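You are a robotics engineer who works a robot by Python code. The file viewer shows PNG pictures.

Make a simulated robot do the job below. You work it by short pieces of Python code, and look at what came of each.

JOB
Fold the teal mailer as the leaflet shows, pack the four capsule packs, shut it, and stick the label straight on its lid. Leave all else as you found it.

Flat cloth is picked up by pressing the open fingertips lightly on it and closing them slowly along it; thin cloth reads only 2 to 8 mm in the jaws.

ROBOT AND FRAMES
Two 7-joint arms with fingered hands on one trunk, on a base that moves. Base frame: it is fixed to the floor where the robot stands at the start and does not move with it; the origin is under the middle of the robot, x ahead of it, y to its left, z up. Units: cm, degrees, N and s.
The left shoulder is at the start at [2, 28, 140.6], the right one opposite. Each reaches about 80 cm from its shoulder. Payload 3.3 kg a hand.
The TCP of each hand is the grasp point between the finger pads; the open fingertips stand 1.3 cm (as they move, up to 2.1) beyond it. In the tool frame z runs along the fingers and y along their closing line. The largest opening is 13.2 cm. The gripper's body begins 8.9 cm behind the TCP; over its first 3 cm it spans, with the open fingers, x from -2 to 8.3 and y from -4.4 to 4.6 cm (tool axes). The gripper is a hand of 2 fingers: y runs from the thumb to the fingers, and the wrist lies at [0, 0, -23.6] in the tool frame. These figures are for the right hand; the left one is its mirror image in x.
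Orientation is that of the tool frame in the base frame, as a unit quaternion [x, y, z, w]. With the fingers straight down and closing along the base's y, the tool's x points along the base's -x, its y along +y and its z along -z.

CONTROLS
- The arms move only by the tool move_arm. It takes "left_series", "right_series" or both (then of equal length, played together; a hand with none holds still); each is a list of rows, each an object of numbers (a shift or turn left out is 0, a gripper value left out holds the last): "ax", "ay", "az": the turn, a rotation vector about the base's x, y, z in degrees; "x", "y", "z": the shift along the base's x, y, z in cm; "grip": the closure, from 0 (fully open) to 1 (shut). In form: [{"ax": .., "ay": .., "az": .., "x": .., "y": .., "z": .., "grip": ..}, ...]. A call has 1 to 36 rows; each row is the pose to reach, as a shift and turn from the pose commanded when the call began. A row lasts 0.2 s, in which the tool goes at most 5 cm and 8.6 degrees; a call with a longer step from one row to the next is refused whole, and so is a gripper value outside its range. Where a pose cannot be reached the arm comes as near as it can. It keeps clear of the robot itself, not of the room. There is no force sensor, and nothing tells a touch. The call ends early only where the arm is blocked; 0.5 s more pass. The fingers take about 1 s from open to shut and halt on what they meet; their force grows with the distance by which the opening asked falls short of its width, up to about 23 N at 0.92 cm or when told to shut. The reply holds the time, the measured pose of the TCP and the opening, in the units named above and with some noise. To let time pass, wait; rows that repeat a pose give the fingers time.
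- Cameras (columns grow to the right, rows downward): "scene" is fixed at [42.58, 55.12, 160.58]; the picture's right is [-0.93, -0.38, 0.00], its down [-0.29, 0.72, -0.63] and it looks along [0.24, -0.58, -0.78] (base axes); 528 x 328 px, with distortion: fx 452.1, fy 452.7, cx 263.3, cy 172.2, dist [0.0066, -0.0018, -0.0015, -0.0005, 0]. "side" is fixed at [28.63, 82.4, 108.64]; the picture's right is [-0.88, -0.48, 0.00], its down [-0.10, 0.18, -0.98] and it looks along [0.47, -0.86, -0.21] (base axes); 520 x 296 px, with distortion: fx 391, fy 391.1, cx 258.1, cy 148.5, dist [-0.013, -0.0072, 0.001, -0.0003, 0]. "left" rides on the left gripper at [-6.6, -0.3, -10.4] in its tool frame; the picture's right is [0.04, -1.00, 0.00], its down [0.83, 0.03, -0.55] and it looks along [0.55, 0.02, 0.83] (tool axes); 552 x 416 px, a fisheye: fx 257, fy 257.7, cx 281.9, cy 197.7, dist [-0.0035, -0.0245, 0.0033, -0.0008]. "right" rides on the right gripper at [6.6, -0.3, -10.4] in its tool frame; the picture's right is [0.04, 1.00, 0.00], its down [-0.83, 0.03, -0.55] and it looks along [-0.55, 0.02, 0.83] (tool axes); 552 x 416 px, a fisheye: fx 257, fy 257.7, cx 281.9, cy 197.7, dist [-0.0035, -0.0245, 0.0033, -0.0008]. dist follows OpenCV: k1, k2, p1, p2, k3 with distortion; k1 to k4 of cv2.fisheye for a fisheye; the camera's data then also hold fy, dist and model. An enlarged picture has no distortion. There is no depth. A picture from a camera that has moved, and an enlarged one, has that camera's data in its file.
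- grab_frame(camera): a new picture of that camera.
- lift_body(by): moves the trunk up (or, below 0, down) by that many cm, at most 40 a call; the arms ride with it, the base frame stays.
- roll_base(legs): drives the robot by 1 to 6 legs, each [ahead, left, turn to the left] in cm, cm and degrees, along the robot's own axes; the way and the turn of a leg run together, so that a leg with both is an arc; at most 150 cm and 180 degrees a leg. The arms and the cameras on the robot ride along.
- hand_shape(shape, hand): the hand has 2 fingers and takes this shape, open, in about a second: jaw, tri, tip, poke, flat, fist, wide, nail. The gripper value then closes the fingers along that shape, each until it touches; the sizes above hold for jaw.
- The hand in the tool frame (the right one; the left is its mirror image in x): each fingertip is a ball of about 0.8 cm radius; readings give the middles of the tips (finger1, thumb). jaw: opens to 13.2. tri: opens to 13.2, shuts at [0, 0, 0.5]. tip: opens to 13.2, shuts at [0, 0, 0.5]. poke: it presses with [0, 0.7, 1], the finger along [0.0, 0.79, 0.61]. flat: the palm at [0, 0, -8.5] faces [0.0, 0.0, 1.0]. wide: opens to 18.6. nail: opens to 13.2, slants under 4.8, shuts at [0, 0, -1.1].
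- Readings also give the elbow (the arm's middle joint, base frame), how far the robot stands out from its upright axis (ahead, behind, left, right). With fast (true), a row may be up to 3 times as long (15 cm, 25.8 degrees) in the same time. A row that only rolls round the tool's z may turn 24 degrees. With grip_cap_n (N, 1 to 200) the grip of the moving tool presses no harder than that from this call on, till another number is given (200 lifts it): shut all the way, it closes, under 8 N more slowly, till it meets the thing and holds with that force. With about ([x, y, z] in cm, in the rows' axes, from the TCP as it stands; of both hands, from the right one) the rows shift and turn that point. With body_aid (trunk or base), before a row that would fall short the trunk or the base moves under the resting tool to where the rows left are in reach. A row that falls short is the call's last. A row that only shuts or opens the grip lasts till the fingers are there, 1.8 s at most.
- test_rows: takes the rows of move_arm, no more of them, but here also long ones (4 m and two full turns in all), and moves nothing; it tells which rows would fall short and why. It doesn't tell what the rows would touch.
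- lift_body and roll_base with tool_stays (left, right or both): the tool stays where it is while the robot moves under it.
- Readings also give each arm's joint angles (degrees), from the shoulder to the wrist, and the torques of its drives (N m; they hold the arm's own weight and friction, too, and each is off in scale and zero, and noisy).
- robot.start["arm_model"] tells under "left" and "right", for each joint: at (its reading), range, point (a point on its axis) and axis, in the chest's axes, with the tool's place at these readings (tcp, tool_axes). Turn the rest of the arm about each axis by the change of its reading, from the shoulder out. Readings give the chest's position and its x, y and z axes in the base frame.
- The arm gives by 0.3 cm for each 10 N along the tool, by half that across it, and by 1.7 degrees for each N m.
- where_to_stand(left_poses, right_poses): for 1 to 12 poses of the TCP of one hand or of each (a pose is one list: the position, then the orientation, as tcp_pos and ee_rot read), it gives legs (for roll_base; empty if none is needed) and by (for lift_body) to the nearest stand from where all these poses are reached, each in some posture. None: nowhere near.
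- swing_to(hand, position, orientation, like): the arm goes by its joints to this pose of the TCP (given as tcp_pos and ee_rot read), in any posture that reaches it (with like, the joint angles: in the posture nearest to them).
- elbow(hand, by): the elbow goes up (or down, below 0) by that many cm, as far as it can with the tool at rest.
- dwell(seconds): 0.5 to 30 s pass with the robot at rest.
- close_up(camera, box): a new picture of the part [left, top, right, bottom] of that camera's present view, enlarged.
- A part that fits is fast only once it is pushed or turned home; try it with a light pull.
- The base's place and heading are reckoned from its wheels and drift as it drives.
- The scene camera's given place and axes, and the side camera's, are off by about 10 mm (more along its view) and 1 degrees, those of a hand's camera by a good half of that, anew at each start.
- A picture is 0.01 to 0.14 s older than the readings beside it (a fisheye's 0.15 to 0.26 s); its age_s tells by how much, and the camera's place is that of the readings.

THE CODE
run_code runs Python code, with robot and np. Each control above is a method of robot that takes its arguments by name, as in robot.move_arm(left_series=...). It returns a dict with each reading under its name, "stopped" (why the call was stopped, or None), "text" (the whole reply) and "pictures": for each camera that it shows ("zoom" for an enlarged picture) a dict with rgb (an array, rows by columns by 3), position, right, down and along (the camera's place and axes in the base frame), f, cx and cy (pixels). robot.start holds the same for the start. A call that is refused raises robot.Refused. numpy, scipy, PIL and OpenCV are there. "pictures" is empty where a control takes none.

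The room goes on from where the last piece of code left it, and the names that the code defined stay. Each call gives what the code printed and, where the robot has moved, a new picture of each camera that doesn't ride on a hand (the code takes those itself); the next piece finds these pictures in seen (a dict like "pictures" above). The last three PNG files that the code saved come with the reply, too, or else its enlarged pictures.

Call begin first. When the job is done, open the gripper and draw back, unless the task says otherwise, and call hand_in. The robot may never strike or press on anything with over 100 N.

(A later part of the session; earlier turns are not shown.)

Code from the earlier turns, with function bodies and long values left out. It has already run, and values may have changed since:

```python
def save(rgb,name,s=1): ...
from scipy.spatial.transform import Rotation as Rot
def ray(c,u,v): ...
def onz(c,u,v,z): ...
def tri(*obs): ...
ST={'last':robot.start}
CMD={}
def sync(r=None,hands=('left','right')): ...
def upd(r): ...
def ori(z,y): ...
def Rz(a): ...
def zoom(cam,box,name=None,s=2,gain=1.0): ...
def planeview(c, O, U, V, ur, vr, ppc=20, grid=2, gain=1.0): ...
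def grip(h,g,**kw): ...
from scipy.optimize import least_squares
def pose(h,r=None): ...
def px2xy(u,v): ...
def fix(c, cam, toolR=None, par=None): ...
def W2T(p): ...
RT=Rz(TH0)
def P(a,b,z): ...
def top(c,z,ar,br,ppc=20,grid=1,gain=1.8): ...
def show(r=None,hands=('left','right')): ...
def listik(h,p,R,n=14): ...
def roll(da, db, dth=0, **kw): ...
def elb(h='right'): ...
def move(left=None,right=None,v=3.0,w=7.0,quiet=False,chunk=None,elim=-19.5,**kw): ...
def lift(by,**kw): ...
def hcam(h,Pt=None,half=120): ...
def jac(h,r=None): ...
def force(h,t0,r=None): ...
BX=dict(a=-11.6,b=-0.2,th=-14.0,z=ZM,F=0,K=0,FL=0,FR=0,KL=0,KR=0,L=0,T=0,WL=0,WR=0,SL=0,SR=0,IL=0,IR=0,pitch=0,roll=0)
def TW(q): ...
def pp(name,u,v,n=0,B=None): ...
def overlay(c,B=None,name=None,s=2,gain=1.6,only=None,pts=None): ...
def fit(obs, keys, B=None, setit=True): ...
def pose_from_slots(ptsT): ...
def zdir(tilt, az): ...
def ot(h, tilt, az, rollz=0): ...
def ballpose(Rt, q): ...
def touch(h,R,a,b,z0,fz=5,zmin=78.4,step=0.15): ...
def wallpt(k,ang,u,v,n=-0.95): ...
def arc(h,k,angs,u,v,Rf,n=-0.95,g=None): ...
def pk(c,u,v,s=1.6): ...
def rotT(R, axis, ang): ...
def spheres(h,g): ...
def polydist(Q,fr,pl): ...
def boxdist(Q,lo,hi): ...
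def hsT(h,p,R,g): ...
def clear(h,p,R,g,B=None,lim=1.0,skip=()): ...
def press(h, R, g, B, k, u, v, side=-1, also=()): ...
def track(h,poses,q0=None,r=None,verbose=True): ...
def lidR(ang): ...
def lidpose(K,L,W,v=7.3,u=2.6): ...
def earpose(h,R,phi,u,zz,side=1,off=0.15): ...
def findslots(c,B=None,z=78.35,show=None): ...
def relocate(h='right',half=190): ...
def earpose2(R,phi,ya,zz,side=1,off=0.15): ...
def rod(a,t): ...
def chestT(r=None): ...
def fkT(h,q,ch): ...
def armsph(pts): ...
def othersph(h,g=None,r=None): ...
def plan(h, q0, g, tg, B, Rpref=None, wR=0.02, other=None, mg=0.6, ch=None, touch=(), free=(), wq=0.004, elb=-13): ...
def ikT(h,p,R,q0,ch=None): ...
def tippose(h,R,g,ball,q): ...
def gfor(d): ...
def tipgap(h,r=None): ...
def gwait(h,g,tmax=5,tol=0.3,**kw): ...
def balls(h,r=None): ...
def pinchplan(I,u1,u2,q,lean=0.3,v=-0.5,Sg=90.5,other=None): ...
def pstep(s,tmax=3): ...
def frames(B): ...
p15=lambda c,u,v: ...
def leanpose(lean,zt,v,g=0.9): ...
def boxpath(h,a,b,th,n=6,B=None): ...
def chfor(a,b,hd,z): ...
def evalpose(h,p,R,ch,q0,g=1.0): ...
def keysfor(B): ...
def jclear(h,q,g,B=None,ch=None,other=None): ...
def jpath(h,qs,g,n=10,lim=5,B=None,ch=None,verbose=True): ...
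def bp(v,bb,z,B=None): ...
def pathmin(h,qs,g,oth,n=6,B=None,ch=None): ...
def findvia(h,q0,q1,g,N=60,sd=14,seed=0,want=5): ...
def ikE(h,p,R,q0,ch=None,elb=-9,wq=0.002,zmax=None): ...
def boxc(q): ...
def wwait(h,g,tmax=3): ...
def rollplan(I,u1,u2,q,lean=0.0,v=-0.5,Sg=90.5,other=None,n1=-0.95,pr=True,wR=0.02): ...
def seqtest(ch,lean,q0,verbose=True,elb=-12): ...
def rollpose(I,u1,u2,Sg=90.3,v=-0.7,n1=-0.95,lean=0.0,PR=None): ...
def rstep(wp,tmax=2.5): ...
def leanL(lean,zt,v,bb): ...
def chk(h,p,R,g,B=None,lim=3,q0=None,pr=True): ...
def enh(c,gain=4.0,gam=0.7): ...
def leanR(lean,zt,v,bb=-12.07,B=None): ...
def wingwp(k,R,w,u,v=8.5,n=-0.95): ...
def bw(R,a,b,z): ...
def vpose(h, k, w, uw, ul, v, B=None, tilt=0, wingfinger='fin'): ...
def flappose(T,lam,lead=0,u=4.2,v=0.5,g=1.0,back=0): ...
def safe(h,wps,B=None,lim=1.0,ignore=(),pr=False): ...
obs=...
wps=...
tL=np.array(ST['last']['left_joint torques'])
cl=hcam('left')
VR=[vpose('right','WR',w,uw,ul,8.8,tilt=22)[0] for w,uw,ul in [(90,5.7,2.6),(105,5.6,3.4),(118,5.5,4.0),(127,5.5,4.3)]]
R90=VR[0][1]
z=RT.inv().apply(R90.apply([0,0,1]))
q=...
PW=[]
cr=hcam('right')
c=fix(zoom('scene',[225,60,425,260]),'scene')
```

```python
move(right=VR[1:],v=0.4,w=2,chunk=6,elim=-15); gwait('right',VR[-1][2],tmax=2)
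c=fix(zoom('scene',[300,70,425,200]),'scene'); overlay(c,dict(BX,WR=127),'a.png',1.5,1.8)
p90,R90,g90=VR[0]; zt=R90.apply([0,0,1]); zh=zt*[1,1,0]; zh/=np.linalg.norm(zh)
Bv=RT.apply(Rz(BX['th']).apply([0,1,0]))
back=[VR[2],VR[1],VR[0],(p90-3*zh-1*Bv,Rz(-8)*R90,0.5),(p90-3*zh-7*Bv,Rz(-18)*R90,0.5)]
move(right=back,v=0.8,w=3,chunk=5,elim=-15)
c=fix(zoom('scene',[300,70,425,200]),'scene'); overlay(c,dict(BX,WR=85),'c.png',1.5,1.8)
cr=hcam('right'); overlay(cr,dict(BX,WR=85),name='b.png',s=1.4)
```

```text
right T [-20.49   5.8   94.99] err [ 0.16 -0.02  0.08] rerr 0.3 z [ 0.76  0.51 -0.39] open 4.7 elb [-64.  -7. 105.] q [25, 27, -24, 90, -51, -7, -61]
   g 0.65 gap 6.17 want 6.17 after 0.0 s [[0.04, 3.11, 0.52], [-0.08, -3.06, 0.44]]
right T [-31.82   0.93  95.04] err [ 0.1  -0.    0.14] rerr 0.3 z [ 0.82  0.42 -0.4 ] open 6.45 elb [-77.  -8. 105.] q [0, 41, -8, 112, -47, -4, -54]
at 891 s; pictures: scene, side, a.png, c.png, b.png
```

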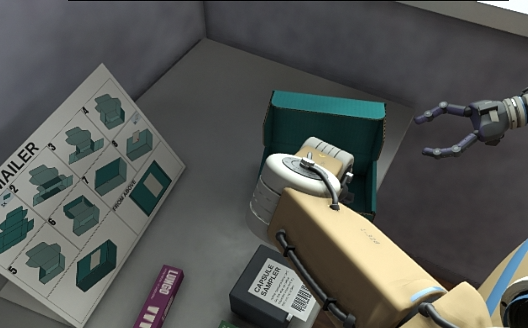

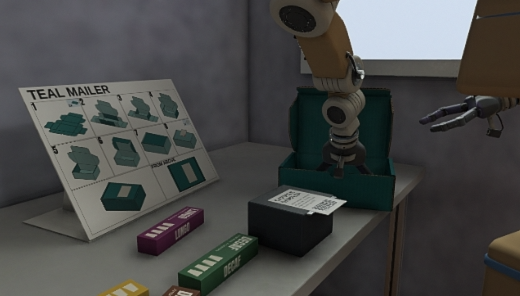

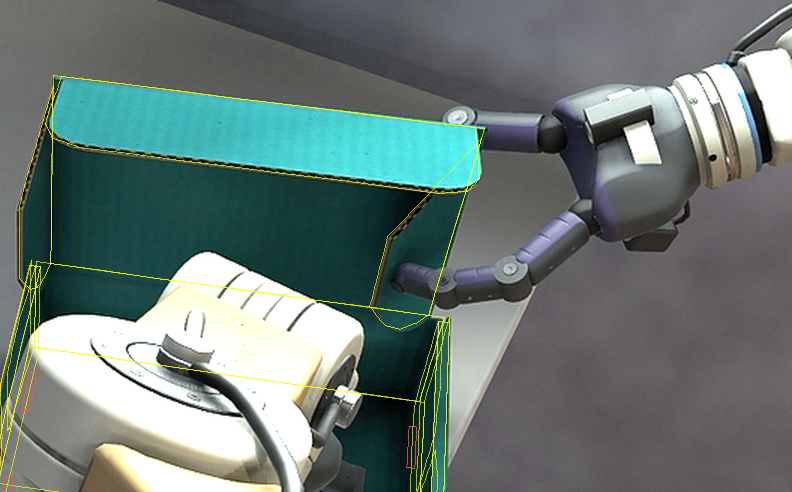

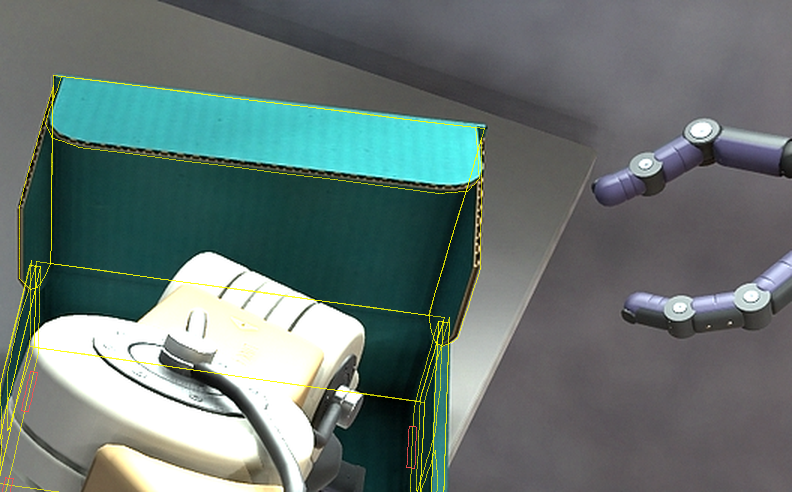

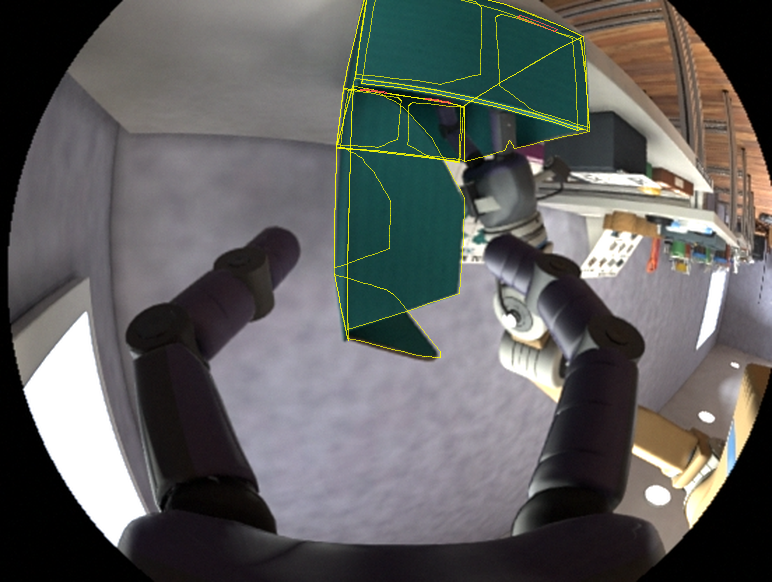

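```python
BX.update(WR=85,T=72)
move(left=[leanL(28,80.5,-1.0,-2)],v=0.5,quiet=True); upd(robot.dwell(seconds=0.5)); sync()
Rk1=ot('left',18,-85,180)
wps=[leanL(30,90,-4,-1)+(0.5,),(P(-17,30,95),ot('left',28,-80,180),0.5),(P(-16,45,95),ot('left',22,-85,180),0.5),(P(-15,56,95),Rk1,0.5)]
safe('left',wps,ignore=('base','table'),lim=0.8,pr=False); move(left=wps,v=2.5,w=6)
cl=hcam('left'); save(np.clip(cl['rgb']*1.3,0,255),'b.png',1.6)
I=top(cl,80.9,(-28,8),(40,86),ppc=20,gain=1.3); 
print(type(I)); I.save('a.png') if hasattr(I,'save') else save(I,'a.png',1)
```

```text
safe? left e 0.00 q [116, 80, -129, 122, -59, 2, -19] {'base': (2.9, 'finT'), 'F': (2.9, 'fin0'), 'FR': (3.3, 'fin1'), 'PR': (2.9, 'fin1'), 'IR': (2.9, 'fin1'), 'table': (3.2, 'finT')}
left T [-14.94  56.29  95.14] err [0.06 0.29 0.14] rerr 0.4 z [ 0.03 -0.31 -0.95] open 6.6 elb [-27.  83. 128.] q [110, 82, -121, 123, -61, 2, -20]
<class 'PIL.Image.Image'>
at 898 s; pictures: scene, side, b.png, a.png
```

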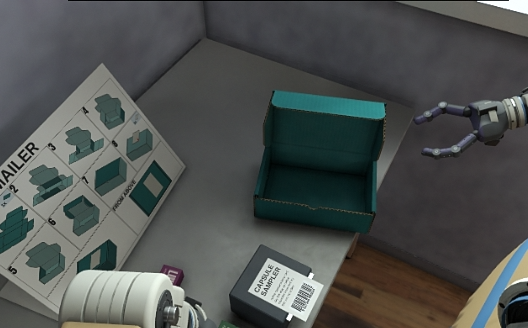

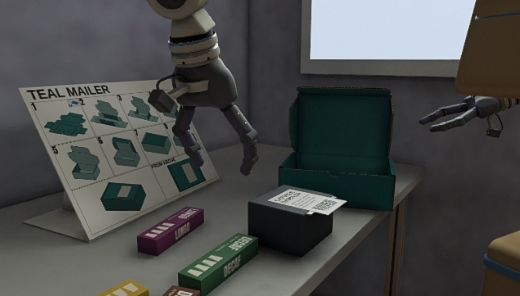

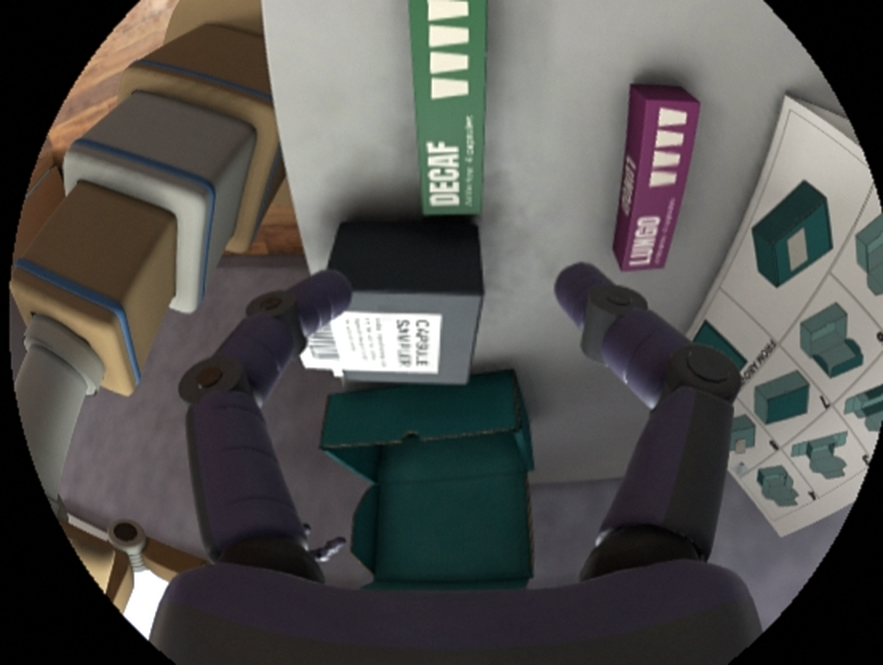

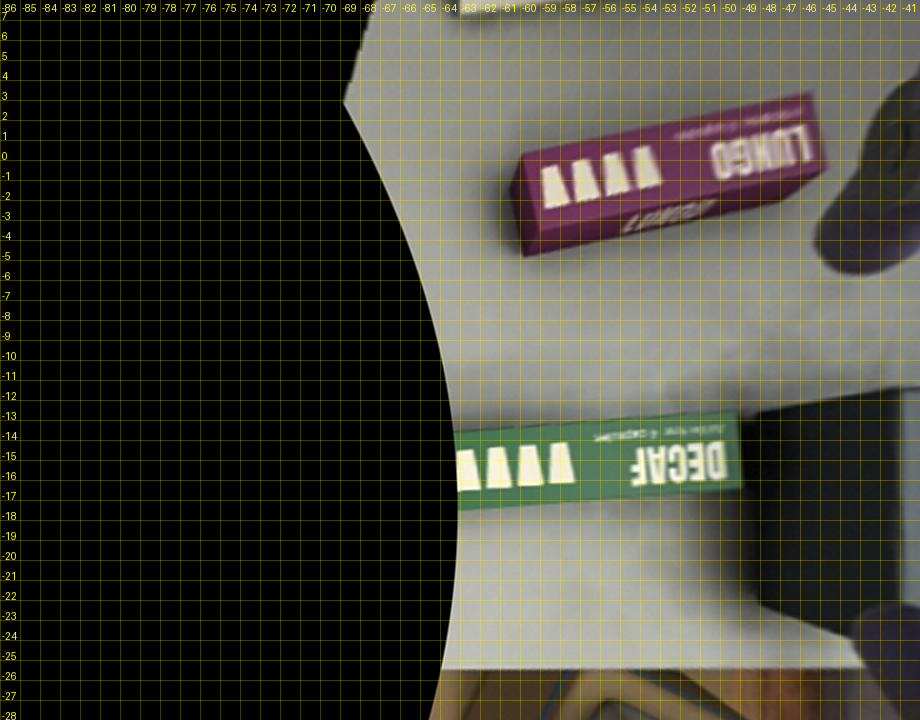

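```python
cA=hcam('left',P(0,52.5,80.9),80); save(np.clip(cA['rgb']*1.5,0,255),'a.png',1.6)
wps=[(P(-8,62,92),ot('left',6,-85,180),0.5)]; safe('left',wps,pr=False); move(left=wps,v=2.5,w=5)
cB=hcam('left',P(0,52.5,80.9),95); save(np.clip(cB['rgb']*1.5,0,255),'b.png',1.6)
cB2=hcam('left'); top(cB2,80.9,(-28,8),(40,86),ppc=20,gain=1.3).save('c.png')
```

```text
safe? left e 0.00 q [106, 69, -125, 98, -64, 6, -31] {}
left T [-8.03 62.15 91.9 ] err [-0.03  0.15 -0.1 ] rerr 0.3 z [ 0.01 -0.1  -0.99] open 6.6 elb [-22.  78. 129.] q [104, 70, -122, 99, -65, 5, -30]
at 902 s; pictures: scene, side, a.png, b.png, c.png
```

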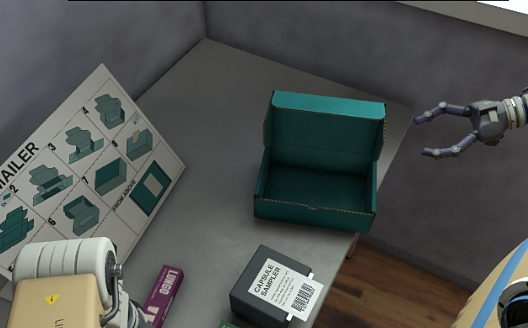

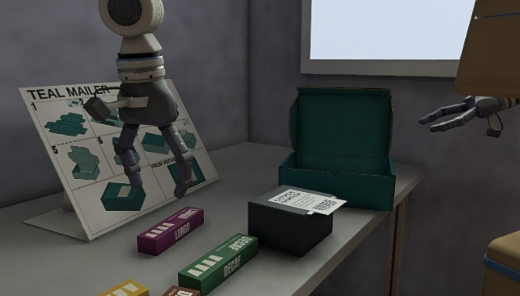

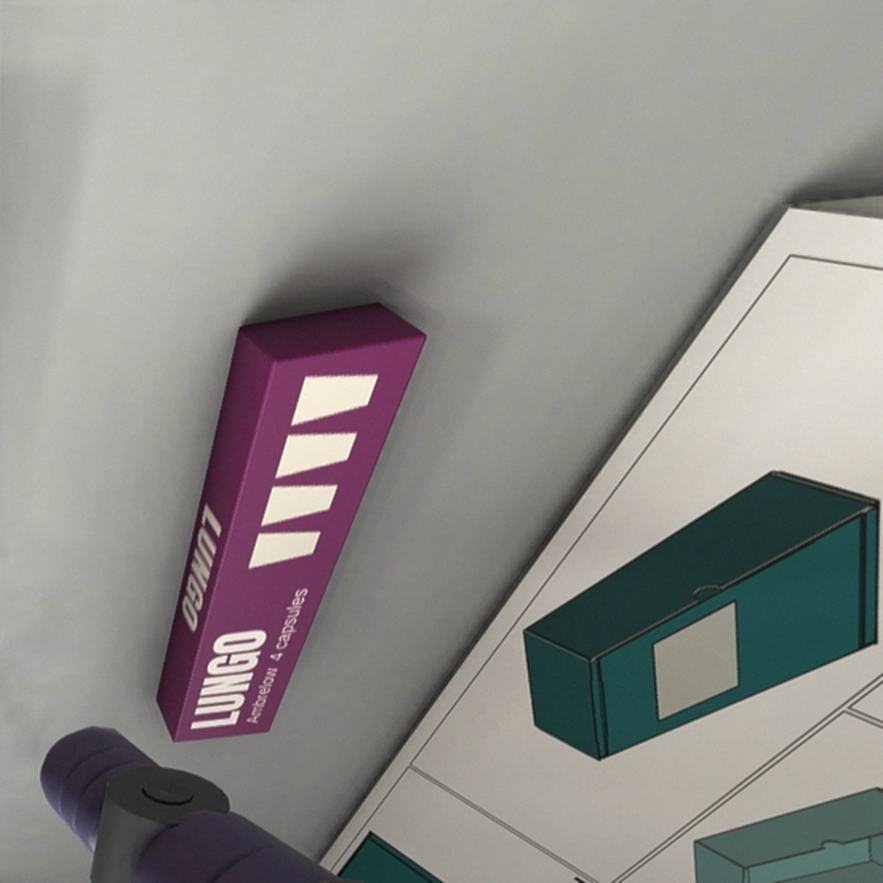

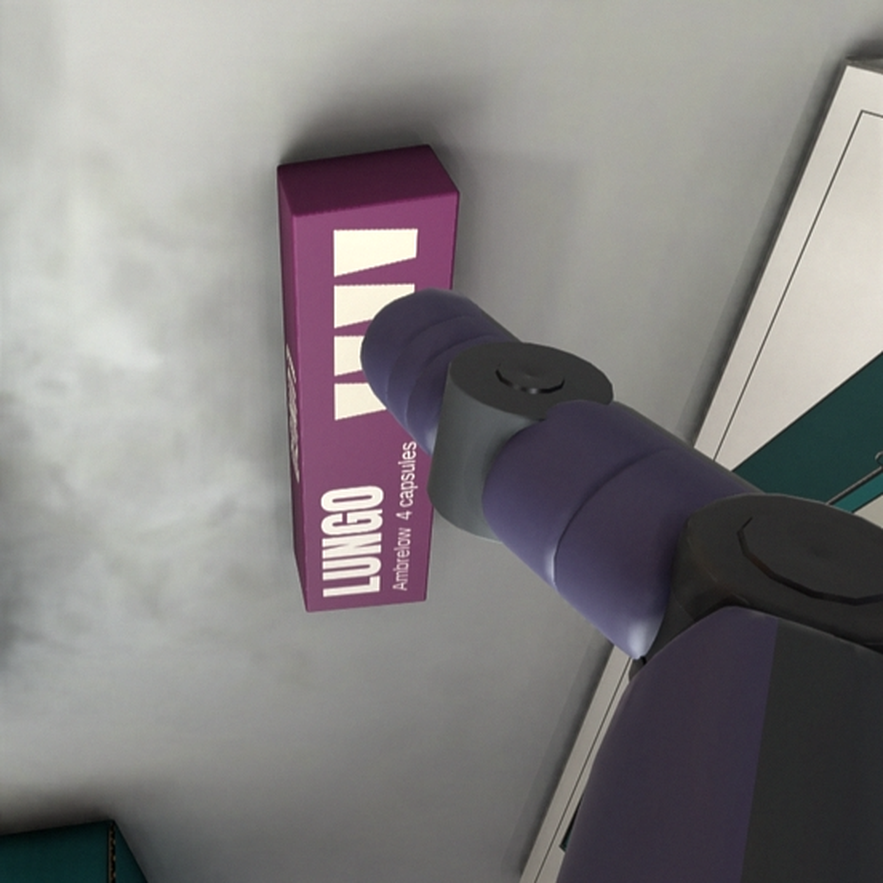

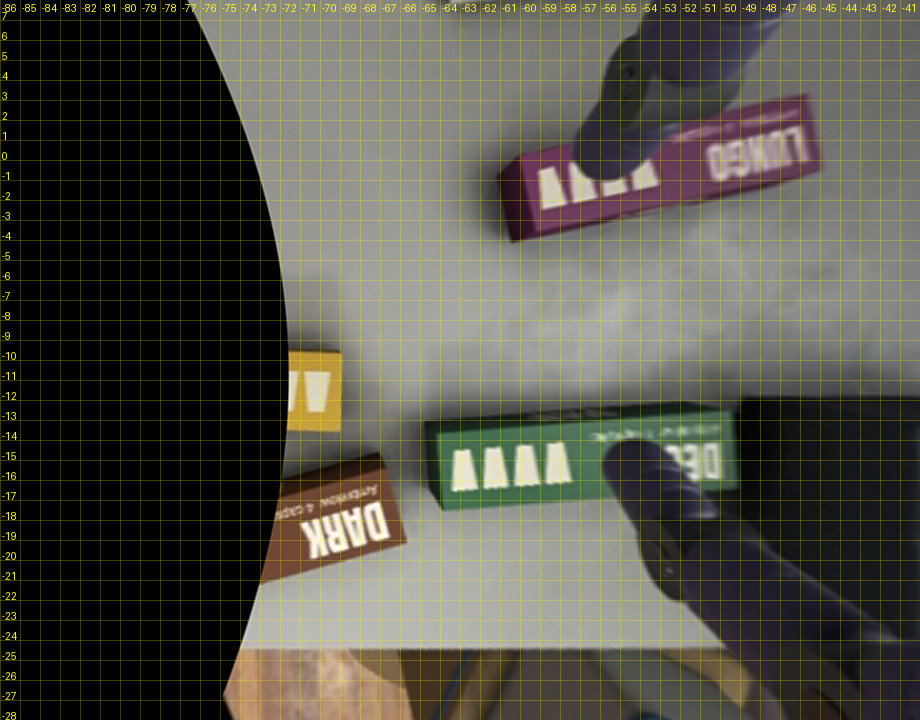

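```python
pts={'t1':((274,361),(294,215)),'t2':((426,335),(459,191)),'t3':((270,734),(425,600)),'t4':((173,741),(306,611)),'b1':((240,326),(277,166)),'b2':((379,302),(429,144))}
Q={}
for k,(a,b) in pts.items():
    X,res=tri(pk(cA,*a),pk(cB,*b)); Q[k]=W2T(X); print(k,np.round(Q[k],2),res)
print('len',np.linalg.norm(Q['t1']-Q['t4']),np.linalg.norm(Q['t2']-Q['t3']),'wid',np.linalg.norm(Q['t1']-Q['t2']),np.linalg.norm(Q['t3']-Q['t4']),'h',Q['t1'][2]-Q['b1'][2])
for z in (80.9,81.0):
  for cc,i in ((cA,0),(cB,1)):
    X=[W2T(onz(*pk(cc,*pts[k][i]),z)) for k in ('t1','t2','t3','t4')]; print(z,np.round([np.linalg.norm(X[j]-X[(j+1)%4]) for j in range(4)],2),np.round(np.mean(X,0),2))
```

```text
t1 [-3.37 58.99 80.65] [0.05, 0.05]
t2 [ 0.46 59.85 80.64] [0.06, 0.06]
t3 [ 3.56 45.32 80.86] [0.12, 0.12]
t4 [-0.32 44.51 80.76] [0.05, 0.05]
b1 [-3.44 59.06 77.99] [0.05, 0.05]
b2 [ 0.44 59.88 77.91] [0.05, 0.05]
len 14.799326938044985 14.855171966264775 wid 3.9327437180753297 3.9632033647935967 h 2.6563621024223067
80.9 [ 3.89 15.02  4.07 14.77] [ 0.03 52.17 80.9 ]
80.9 [ 3.87 14.83  3.92 14.75] [-0.03 52.37 80.9 ]
81.0 [ 3.88 14.96  4.05 14.71] [-0.04 52.23 81.  ]
81.0 [ 3.86 14.76  3.9  14.68] [-0.07 52.45 81.  ]
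at 902 s; pictures: none, as the robot has not moved
```

```python
def packR(az,lean=30):
    A_=np.array([np.cos(np.radians(az)),np.sin(np.radians(az)),0]); Bv_=np.array([-A_[1],A_[0],0])
    return RT*ori(np.sin(np.radians(lean))*A_+[0,0,-np.cos(np.radians(lean))],-Bv_)
for g in (0.7,0.75,0.78,1.0):
    R=packR(0); Qs,r_,L=hsT('left',ballpose(R,(0,0,79.9)),R,g); h_=np.clip(Qs[:,2]-80.75,0,None); m_=h_<r_
    print(g,'half width at pack top %.2f'%(np.abs(Qs[m_,1])+np.sqrt(r_[m_]**2-h_[m_]**2)).max(),'under wall top %.2f'%(np.abs(Qs[:,1])+r_)[Qs[:,2]<86.6].max(),'inner %.2f'%(abs(Qs[L.index('finT'),1])-0.8))
def pick(a,b,az,zb=79.85):
    R=packR(az); wps=[(ballpose(R,(a,b,86)),R,0.58)]; safe('left',wps); move(left=wps,v=2.5,w=6,quiet=True)
    c=hcam('left'); top(c,80.75,(a-6,a+6),(b-11,b+11),ppc=30,gain=1.4).save('a.png')
    wps=[(ballpose(R,(a,b,zb)),R,0.58)]; safe('left',wps,ignore=('table',),lim=0.5); move(left=wps,v=1.2)
    gwait('left',0.68,tmax=1); grip('left',1.0,grip_cap_n=10); upd(robot.dwell(seconds=1.0)); print('opening',ST['last']['left_opening'],balls('left'))
    move(left=[(ballpose(R,(a,b,zb+2)),R,1.0),(ballpose(R,(a,b,91)),R,1.0)],v=1.2)
    return R
Rk=pick(0.06,52.2,-78.1)
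z0=zoom('side',[110,100,260,250]); save(enh(z0,1.6,1.0),'c.png',1.5)
cl=hcam('left'); save(np.clip(cl['rgb']*1.3,0,255),'b.png',1.4)
```

```text
0.7 half width at pack top 4.71 under wall top 6.33 inner 1.93
0.75 half width at pack top 4.48 under wall top 6.15 inner 1.60
0.78 half width at pack top 4.33 under wall top 6.02 inner 1.39
1.0 half width at pack top 3.27 under wall top 5.05 inner -0.15
safe? left e 0.00 q [82, 60, -116, 73, -31, 21, -30] {}
safe? left e 0.00 q [70, 53, -115, 61, -22, 24, -31] {'table': (1.0, 'finT')}
left T [-0.15 52.4  80.22] err [-0.16 -0.03 -0.05] rerr 0.4 z [ 0.11 -0.48 -0.87] open 5.53 elb [-20.  72. 120.] q [70, 54, -114, 63, -23, 23, -31]
   g 0.68 gap 5.77 want 5.81 after 0.0 s [[-0.01, 2.87, 0.5], [0.0, -2.9, 0.48]]
opening 3.57 [[-2.73 51.55 79.76]
 [ 2.27 52.77 79.86]]
left T [-0.19 52.53 91.42] err [-0.2  0.1  0. ] rerr 0.4 z [ 0.11 -0.48 -0.87] open 3.57 elb [-21.  76. 127.] q [90, 65, -114, 81, -40, 19, -29]
at 912 s; pictures: scene, side, a.png, c.png, b.png
```

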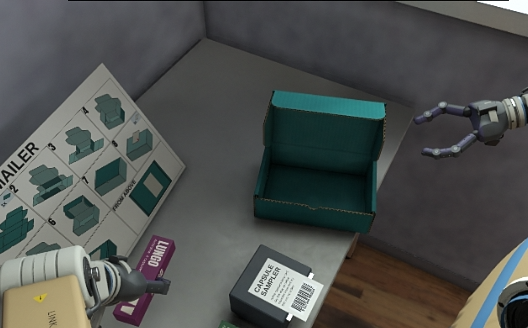

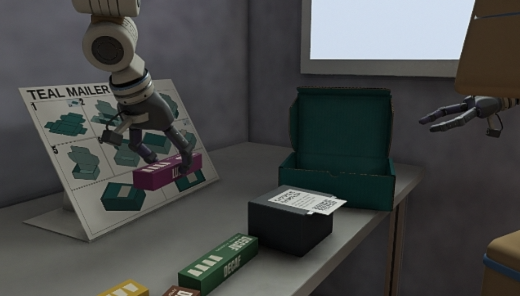

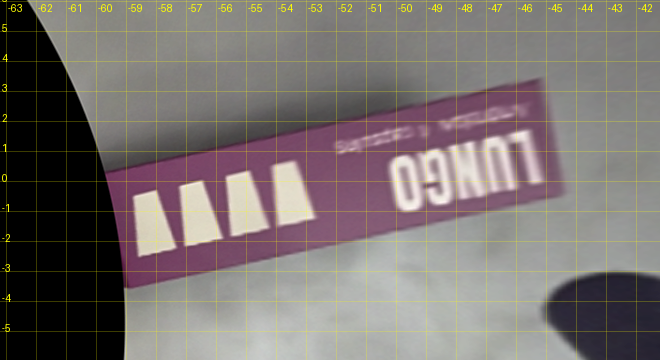

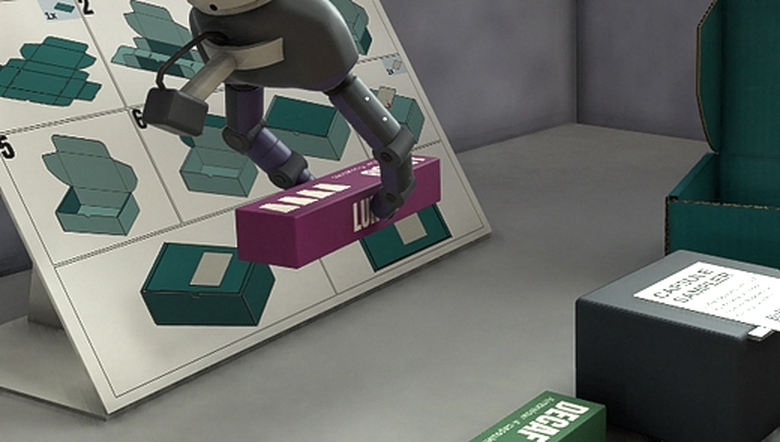

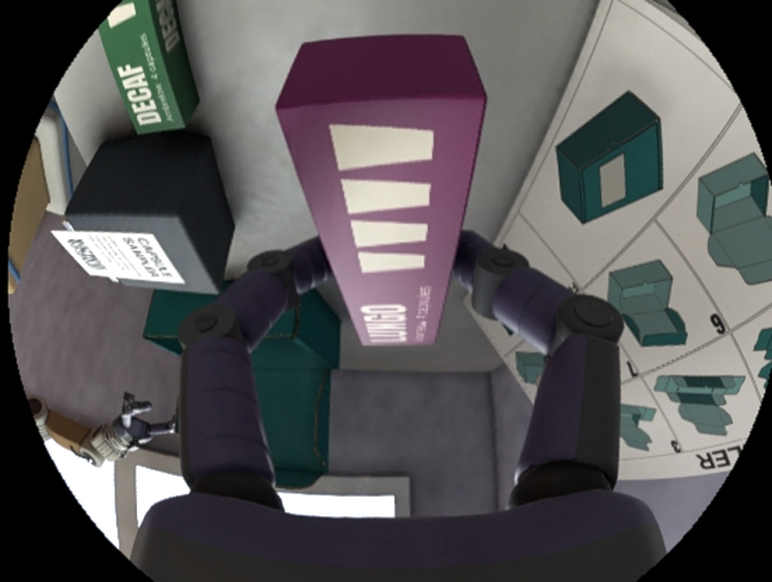

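```python
PL_,PW_,PH_=14.8,3.9,2.75
PC={'nl':(-1,-1,1),'nr':(-1,1,1),'fl':(1,-1,1),'fr':(1,1,1),'bl':(-1,-1,-1),'br':(-1,1,-1)}
def packfit(c,pts,s=1.4,lean=30):
    # pack pose in the level hand frame (x ahead, y left, z up; origin at the balls' middle)
    p,R=pose('left'); H=R*(RT.inv()*packR(0,lean)).inv(); o0=p+R.apply([0,0,0.48])
    def f(x):
        res=[]
        for k,(u,v) in pts.items():
            X=o0+H.apply(x[:3]+Rot.from_rotvec(np.radians(x[3:])).apply(np.array(PC[k])*[PL_/2,PW_/2,PH_/2])); o,d=ray(*pk(c,u,v,s)); q=X-o; res+=list(q-d*(q@d))
        return np.array(res)
    o=least_squares(f,np.zeros(6)); print('pack in hand: xyz',np.round(o.x[:3],2),'rot',np.round(o.x[3:],1),'res %.2f'%np.abs(o.fun).max()); return o.x
xp=packfit(cl,{'nl':(277,106),'nr':(487,98),'fl':(363,347),'fr':(435,343),'bl':(301,42),'br':(466,36)})
def inbox(v,bb,zb,dth=0): R=packR(BX['th']+dth); return (ballpose(R,W2T(bp(v,bb,zb))),R,None)
wps=[(ballpose(Rk,(-8,40,91)),packR(-75),None),inbox(-12,4.5,90.5),inbox(-4,4.0,90)]
safe('left',wps); move(left=wps,v=2,w=5)
cl=hcam('left'); overlay(cl,name='b.png',s=1.8,gain=2.0)
c=fix(zoom('scene',[235,70,405,250]),'scene'); overlay(c,BX,'a.png',2,1.8)
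```

```text
pack in hand: xyz [-0.06  0.09 -0.3 ] rot [-0.7 -0.5  0.3] res 0.05
safe? left e 0.00 q [83, 17, -105, 81, -43, -13, 15] {'F': (3.4, 'finT')}
left T [-12.14  19.07  90.41] err [ 0.01  0.01 -0.01] rerr 0.5 z [ 0.16 -0.47 -0.86] open 3.56 elb [-17.  53. 124.] q [84, 18, -106, 84, -42, -14, 17]
at 917 s; pictures: scene, side, b.png, a.png
```

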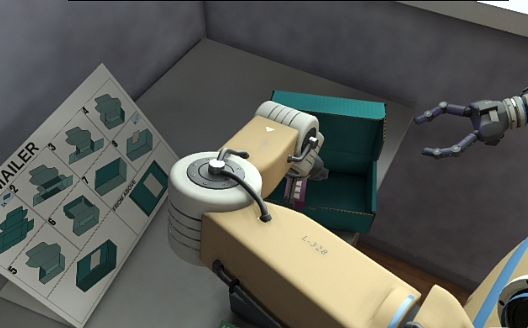

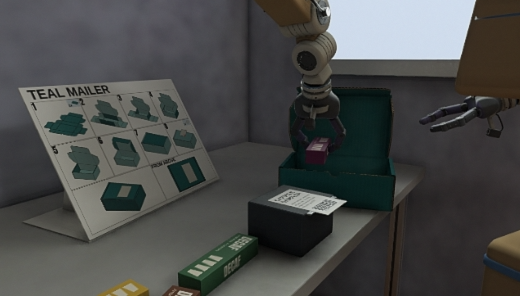

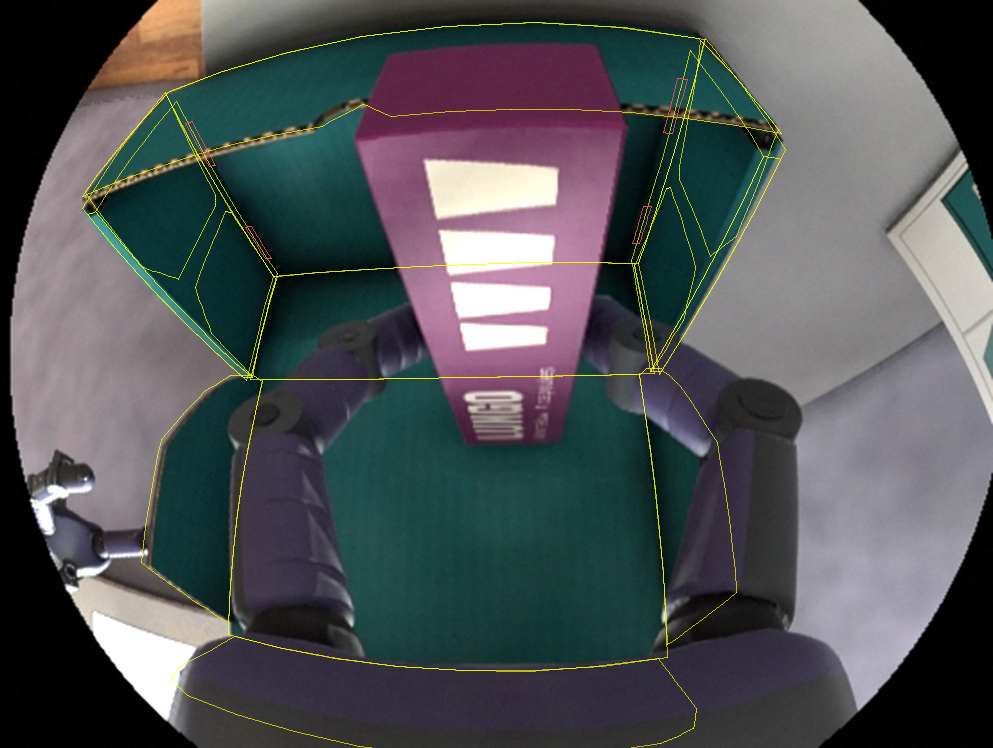

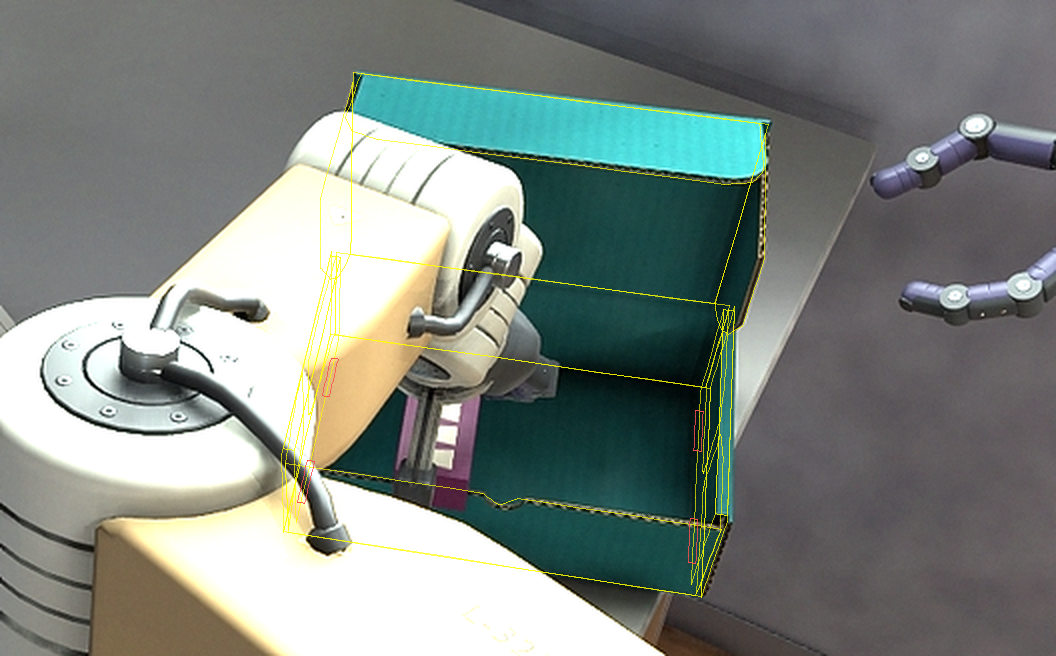

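```python
def put(bb,x,zoff=0.0,look=True):
    v0=0.22-x[0]; zb=78.35+PH_/2-x[2]+zoff; b0=bb-x[1]; dth=-x[5]
    wps=[inbox(v0,b0,zb+9.3,dth),inbox(v0,b0,zb+4.5,dth),inbox(v0,b0,zb+0.5,dth)]
    safe('left',wps,ignore=('base','table'),lim=0.3); move(left=wps[:2],v=0.9,quiet=True)
    t0=np.array(ST['last']['left_joint torques'])
    if look: c=hcam('left'); overlay(c,name='a.png',s=1.4,gain=2.0)
    move(left=[wps[2],inbox(v0+0.25,b0,zb+0.35,dth),inbox(v0+0.25,b0,zb+0.05,dth)],v=0.5); print(force('left',t0),np.round([boxc(b) for b in balls('left')],2).tolist())
    return zb
zb=put(4.3,xp)
cl=hcam('left'); overlay(cl,name='b.png',s=1.4,gain=2.0)
gwait('left',0.66,tmax=1.5)
move(left=[inbox(0,4.0,zb+3.5)],v=0.8)
c=fix(zoom('scene',[235,70,405,250]),'scene'); overlay(c,BX,'c.png',1.6,1.8)
```

```text
safe? left e 0.00 q [72, 1, -113, 48, -31, -2, 5] {'base': (1.4, 'finT'), 'F': (1.1, 'cam'), 'FL': (3.2, 'thu1'), 'T': (3.1, 'bump'), 'SL': (3.1, 'thu1'), 'PL': (2.5, 'thu1'), 'IL': (2.5, 'thu1'), 'table': (1.7, 'finT')}
left T [-10.51  14.9   80.39] err [ 0.01  0.07 -0.1 ] rerr 0.2 z [ 0.16 -0.47 -0.87] open 3.56 elb [-22.  46. 117.] q [71, 1, -111, 48, -31, -3, 3]
[-0.12 -0.5  -1.01] [[0.53, 1.56, 79.91], [0.42, 6.7, 80.01]]
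   g 0.66 gap 6.05 want 6.07 after 0.0 s [[-0.04, 2.94, 0.54], [-0.02, -3.11, 0.55]]
left T [-10.94  15.23  83.93] err [-0.06 -0.04 -0.01] rerr 0.5 z [ 0.16 -0.47 -0.87] open 4.5 elb [-20.  48. 119.] q [75, 6, -108, 59, -36, -8, 7]
at 926 s; pictures: scene, side, a.png, b.png, c.png
```

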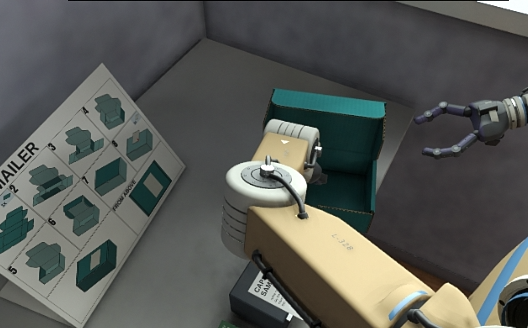

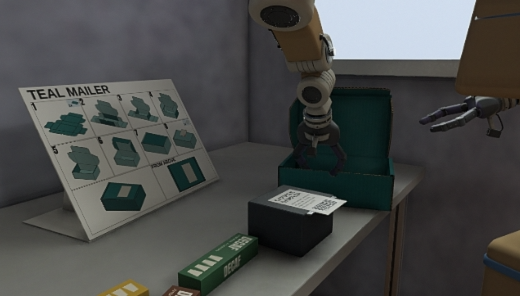

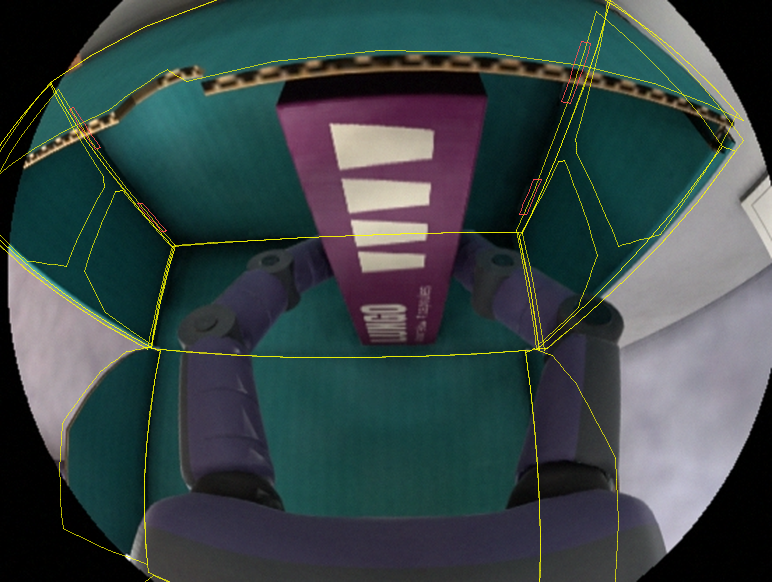

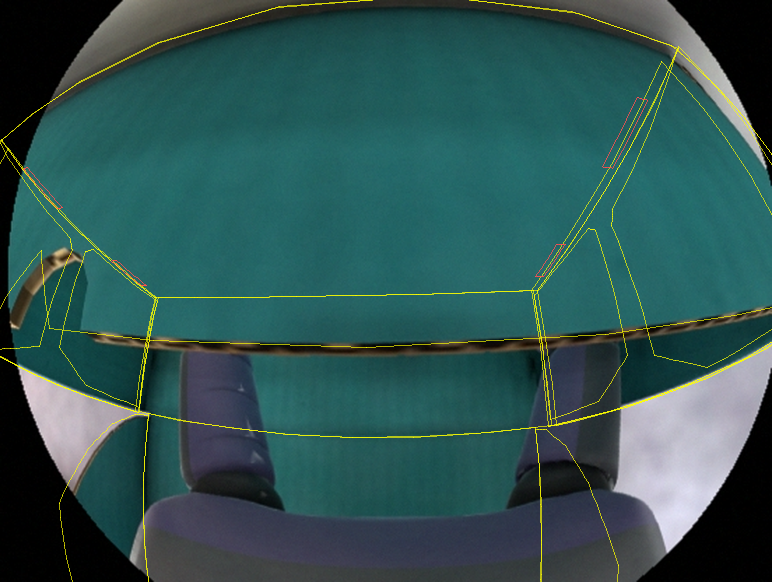

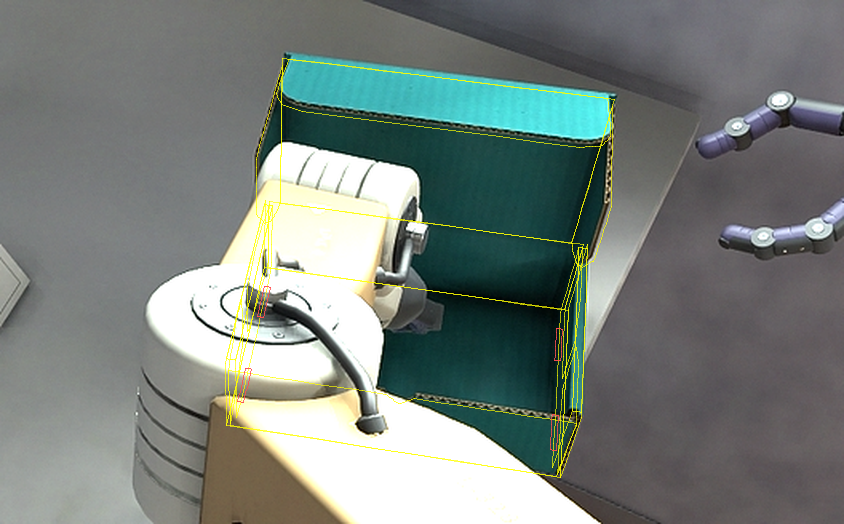

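```python
def shiftbox(dv_,db_=0):
    d=Rz(BX['th']).apply([dv_,db_,0]); BX['a']+=d[0]; BX['b']+=d[1]
shiftbox(0.2)
def shove(b0,b1,v=0.7,z=80.1):
    w=lambda bb,zz:(inbox(v,bb,zz)[0],inbox(v,bb,zz)[1],1.0)
    wps=[w(b0,84),w(b0,z),w(b1,z),w(b1-np.sign(b1-b0)*0.8,z),w(b1-np.sign(b1-b0)*0.8,84.5)]
    safe('left',wps,ignore=('base','table'),lim=0.3)
    move(left=wps[:1],v=1.2,quiet=True); upd(robot.dwell(seconds=0.5)); move(left=wps[1:2],v=1.0,quiet=True); move(left=wps[2:3],v=0.35,quiet=True); move(left=wps[3:],v=0.8,quiet=True)
shove(-1.6,3.15)
wps=[inbox(-5,2,91),(inbox(-9,0,92)[0],packR(BX['th'],18),0.5)]; safe('left',wps); move(left=wps,v=1.5)
cl=hcam('left'); overlay(cl,name='b.png',s=1.8,gain=2.2)
```

```text
safe? left e 0.00 q [76, 3, -108, 58, -37, -8, 9] {'base': (1.0, 'finT'), 'F': (0.5, 'cam'), 'table': (1.3, 'finT')}
safe? left e 0.00 q [89, 14, -103, 89, -61, -10, 29] {}
left T [-17.4   22.31  92.37] err [ 0.06 -0.05 -0.05] rerr 0.3 z [ 0.1  -0.29 -0.95] open 6.42 elb [-18.  51. 126.] q [89, 14, -103, 91, -61, -11, 30]
at 937 s; pictures: scene, side, b.png
```

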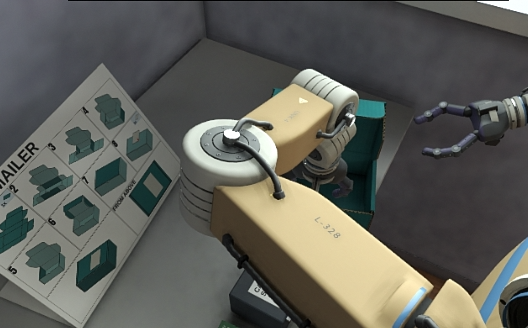

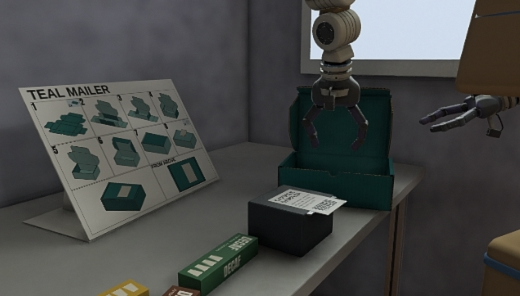

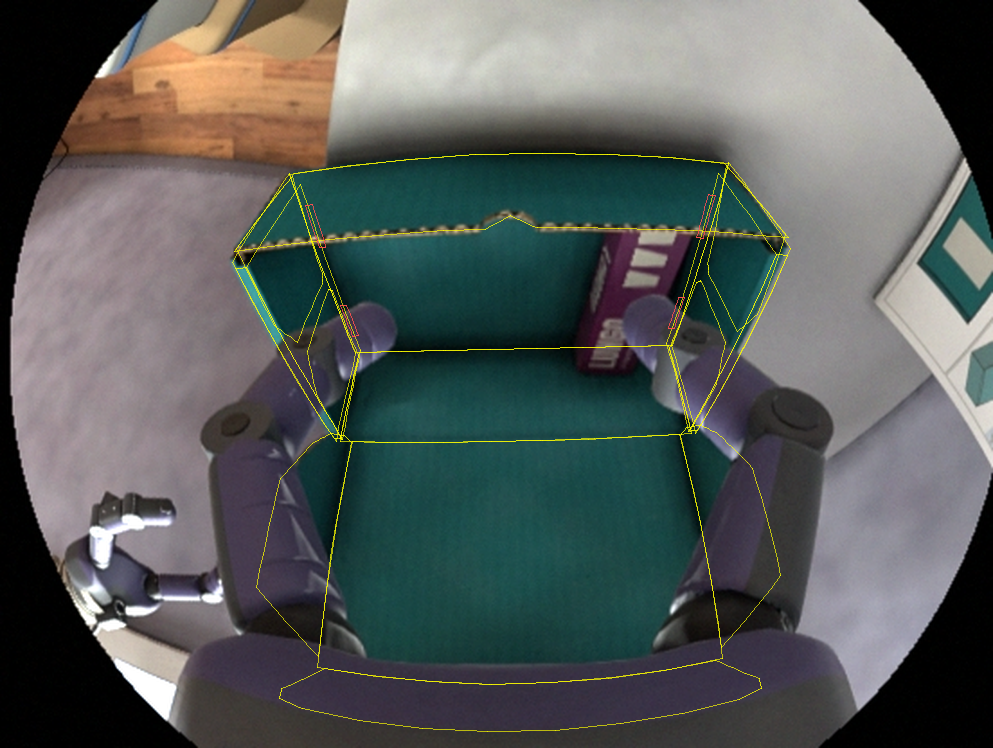

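```python
def boxtop(c,z,gain=2.2,ppc=30,ar=(-10,10),br=(-14,14)):
    A_=RT.apply(Rz(BX['th']).apply([1,0,0])); B_=RT.apply(Rz(BX['th']).apply([0,1,0]))
    return planeview(c,bp(0,0,z),-B_,A_,(-br[1],-br[0]),ar,ppc,1,gain)
boxtop(cl,81.1).save('a.png')
```

```text
at 937 s; pictures: a.png
```

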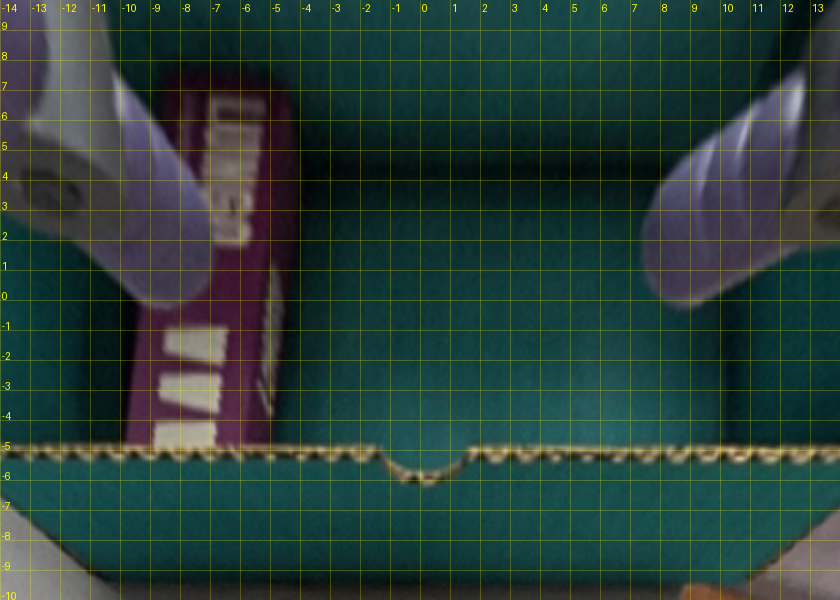

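```python
wps=[(P(-17,38,94),packR(-80,25),0.58),(ballpose(packR(-86),(-15.05,56.65,91)),packR(-86),0.58)]; safe('left',wps); move(left=wps,v=2.5,w=6,quiet=True)
Rk=pick(-15.05,56.55,-86.0)
cl=hcam('left'); save(np.clip(cl['rgb']*1.3,0,255),'b.png',1.4)
```

```text
safe? left e 0.00 q [84, 89, -110, 114, -42, 8, -37] {}
safe? left e 0.00 q [75, 83, -113, 108, -31, 7, -40] {}
safe? left e 0.00 q [65, 75, -116, 98, -18, 8, -42] {'table': (1.0, 'thuT')}
left T [-15.1   56.81  80.29] err [-0.04  0.02  0.02] rerr 0.3 z [ 0.04 -0.5  -0.87] open 5.51 elb [-26.  81. 123.] q [67, 75, -120, 99, -16, 7, -42]
   g 0.68 gap 5.64 want 5.81 after 0.0 s [[0.02, 2.74, 0.5], [-0.01, -2.9, 0.54]]
opening 3.55 [[-17.63  56.39  79.89]
 [-12.61  56.71  79.9 ]]
left T [-15.25  57.    91.19] err [-0.19  0.21 -0.23] rerr 0.3 z [ 0.04 -0.5  -0.87] open 3.55 elb [-30.  85. 127.] q [82, 90, -108, 115, -42, 7, -37]
at 950 s; pictures: scene, side, a.png, b.png
```

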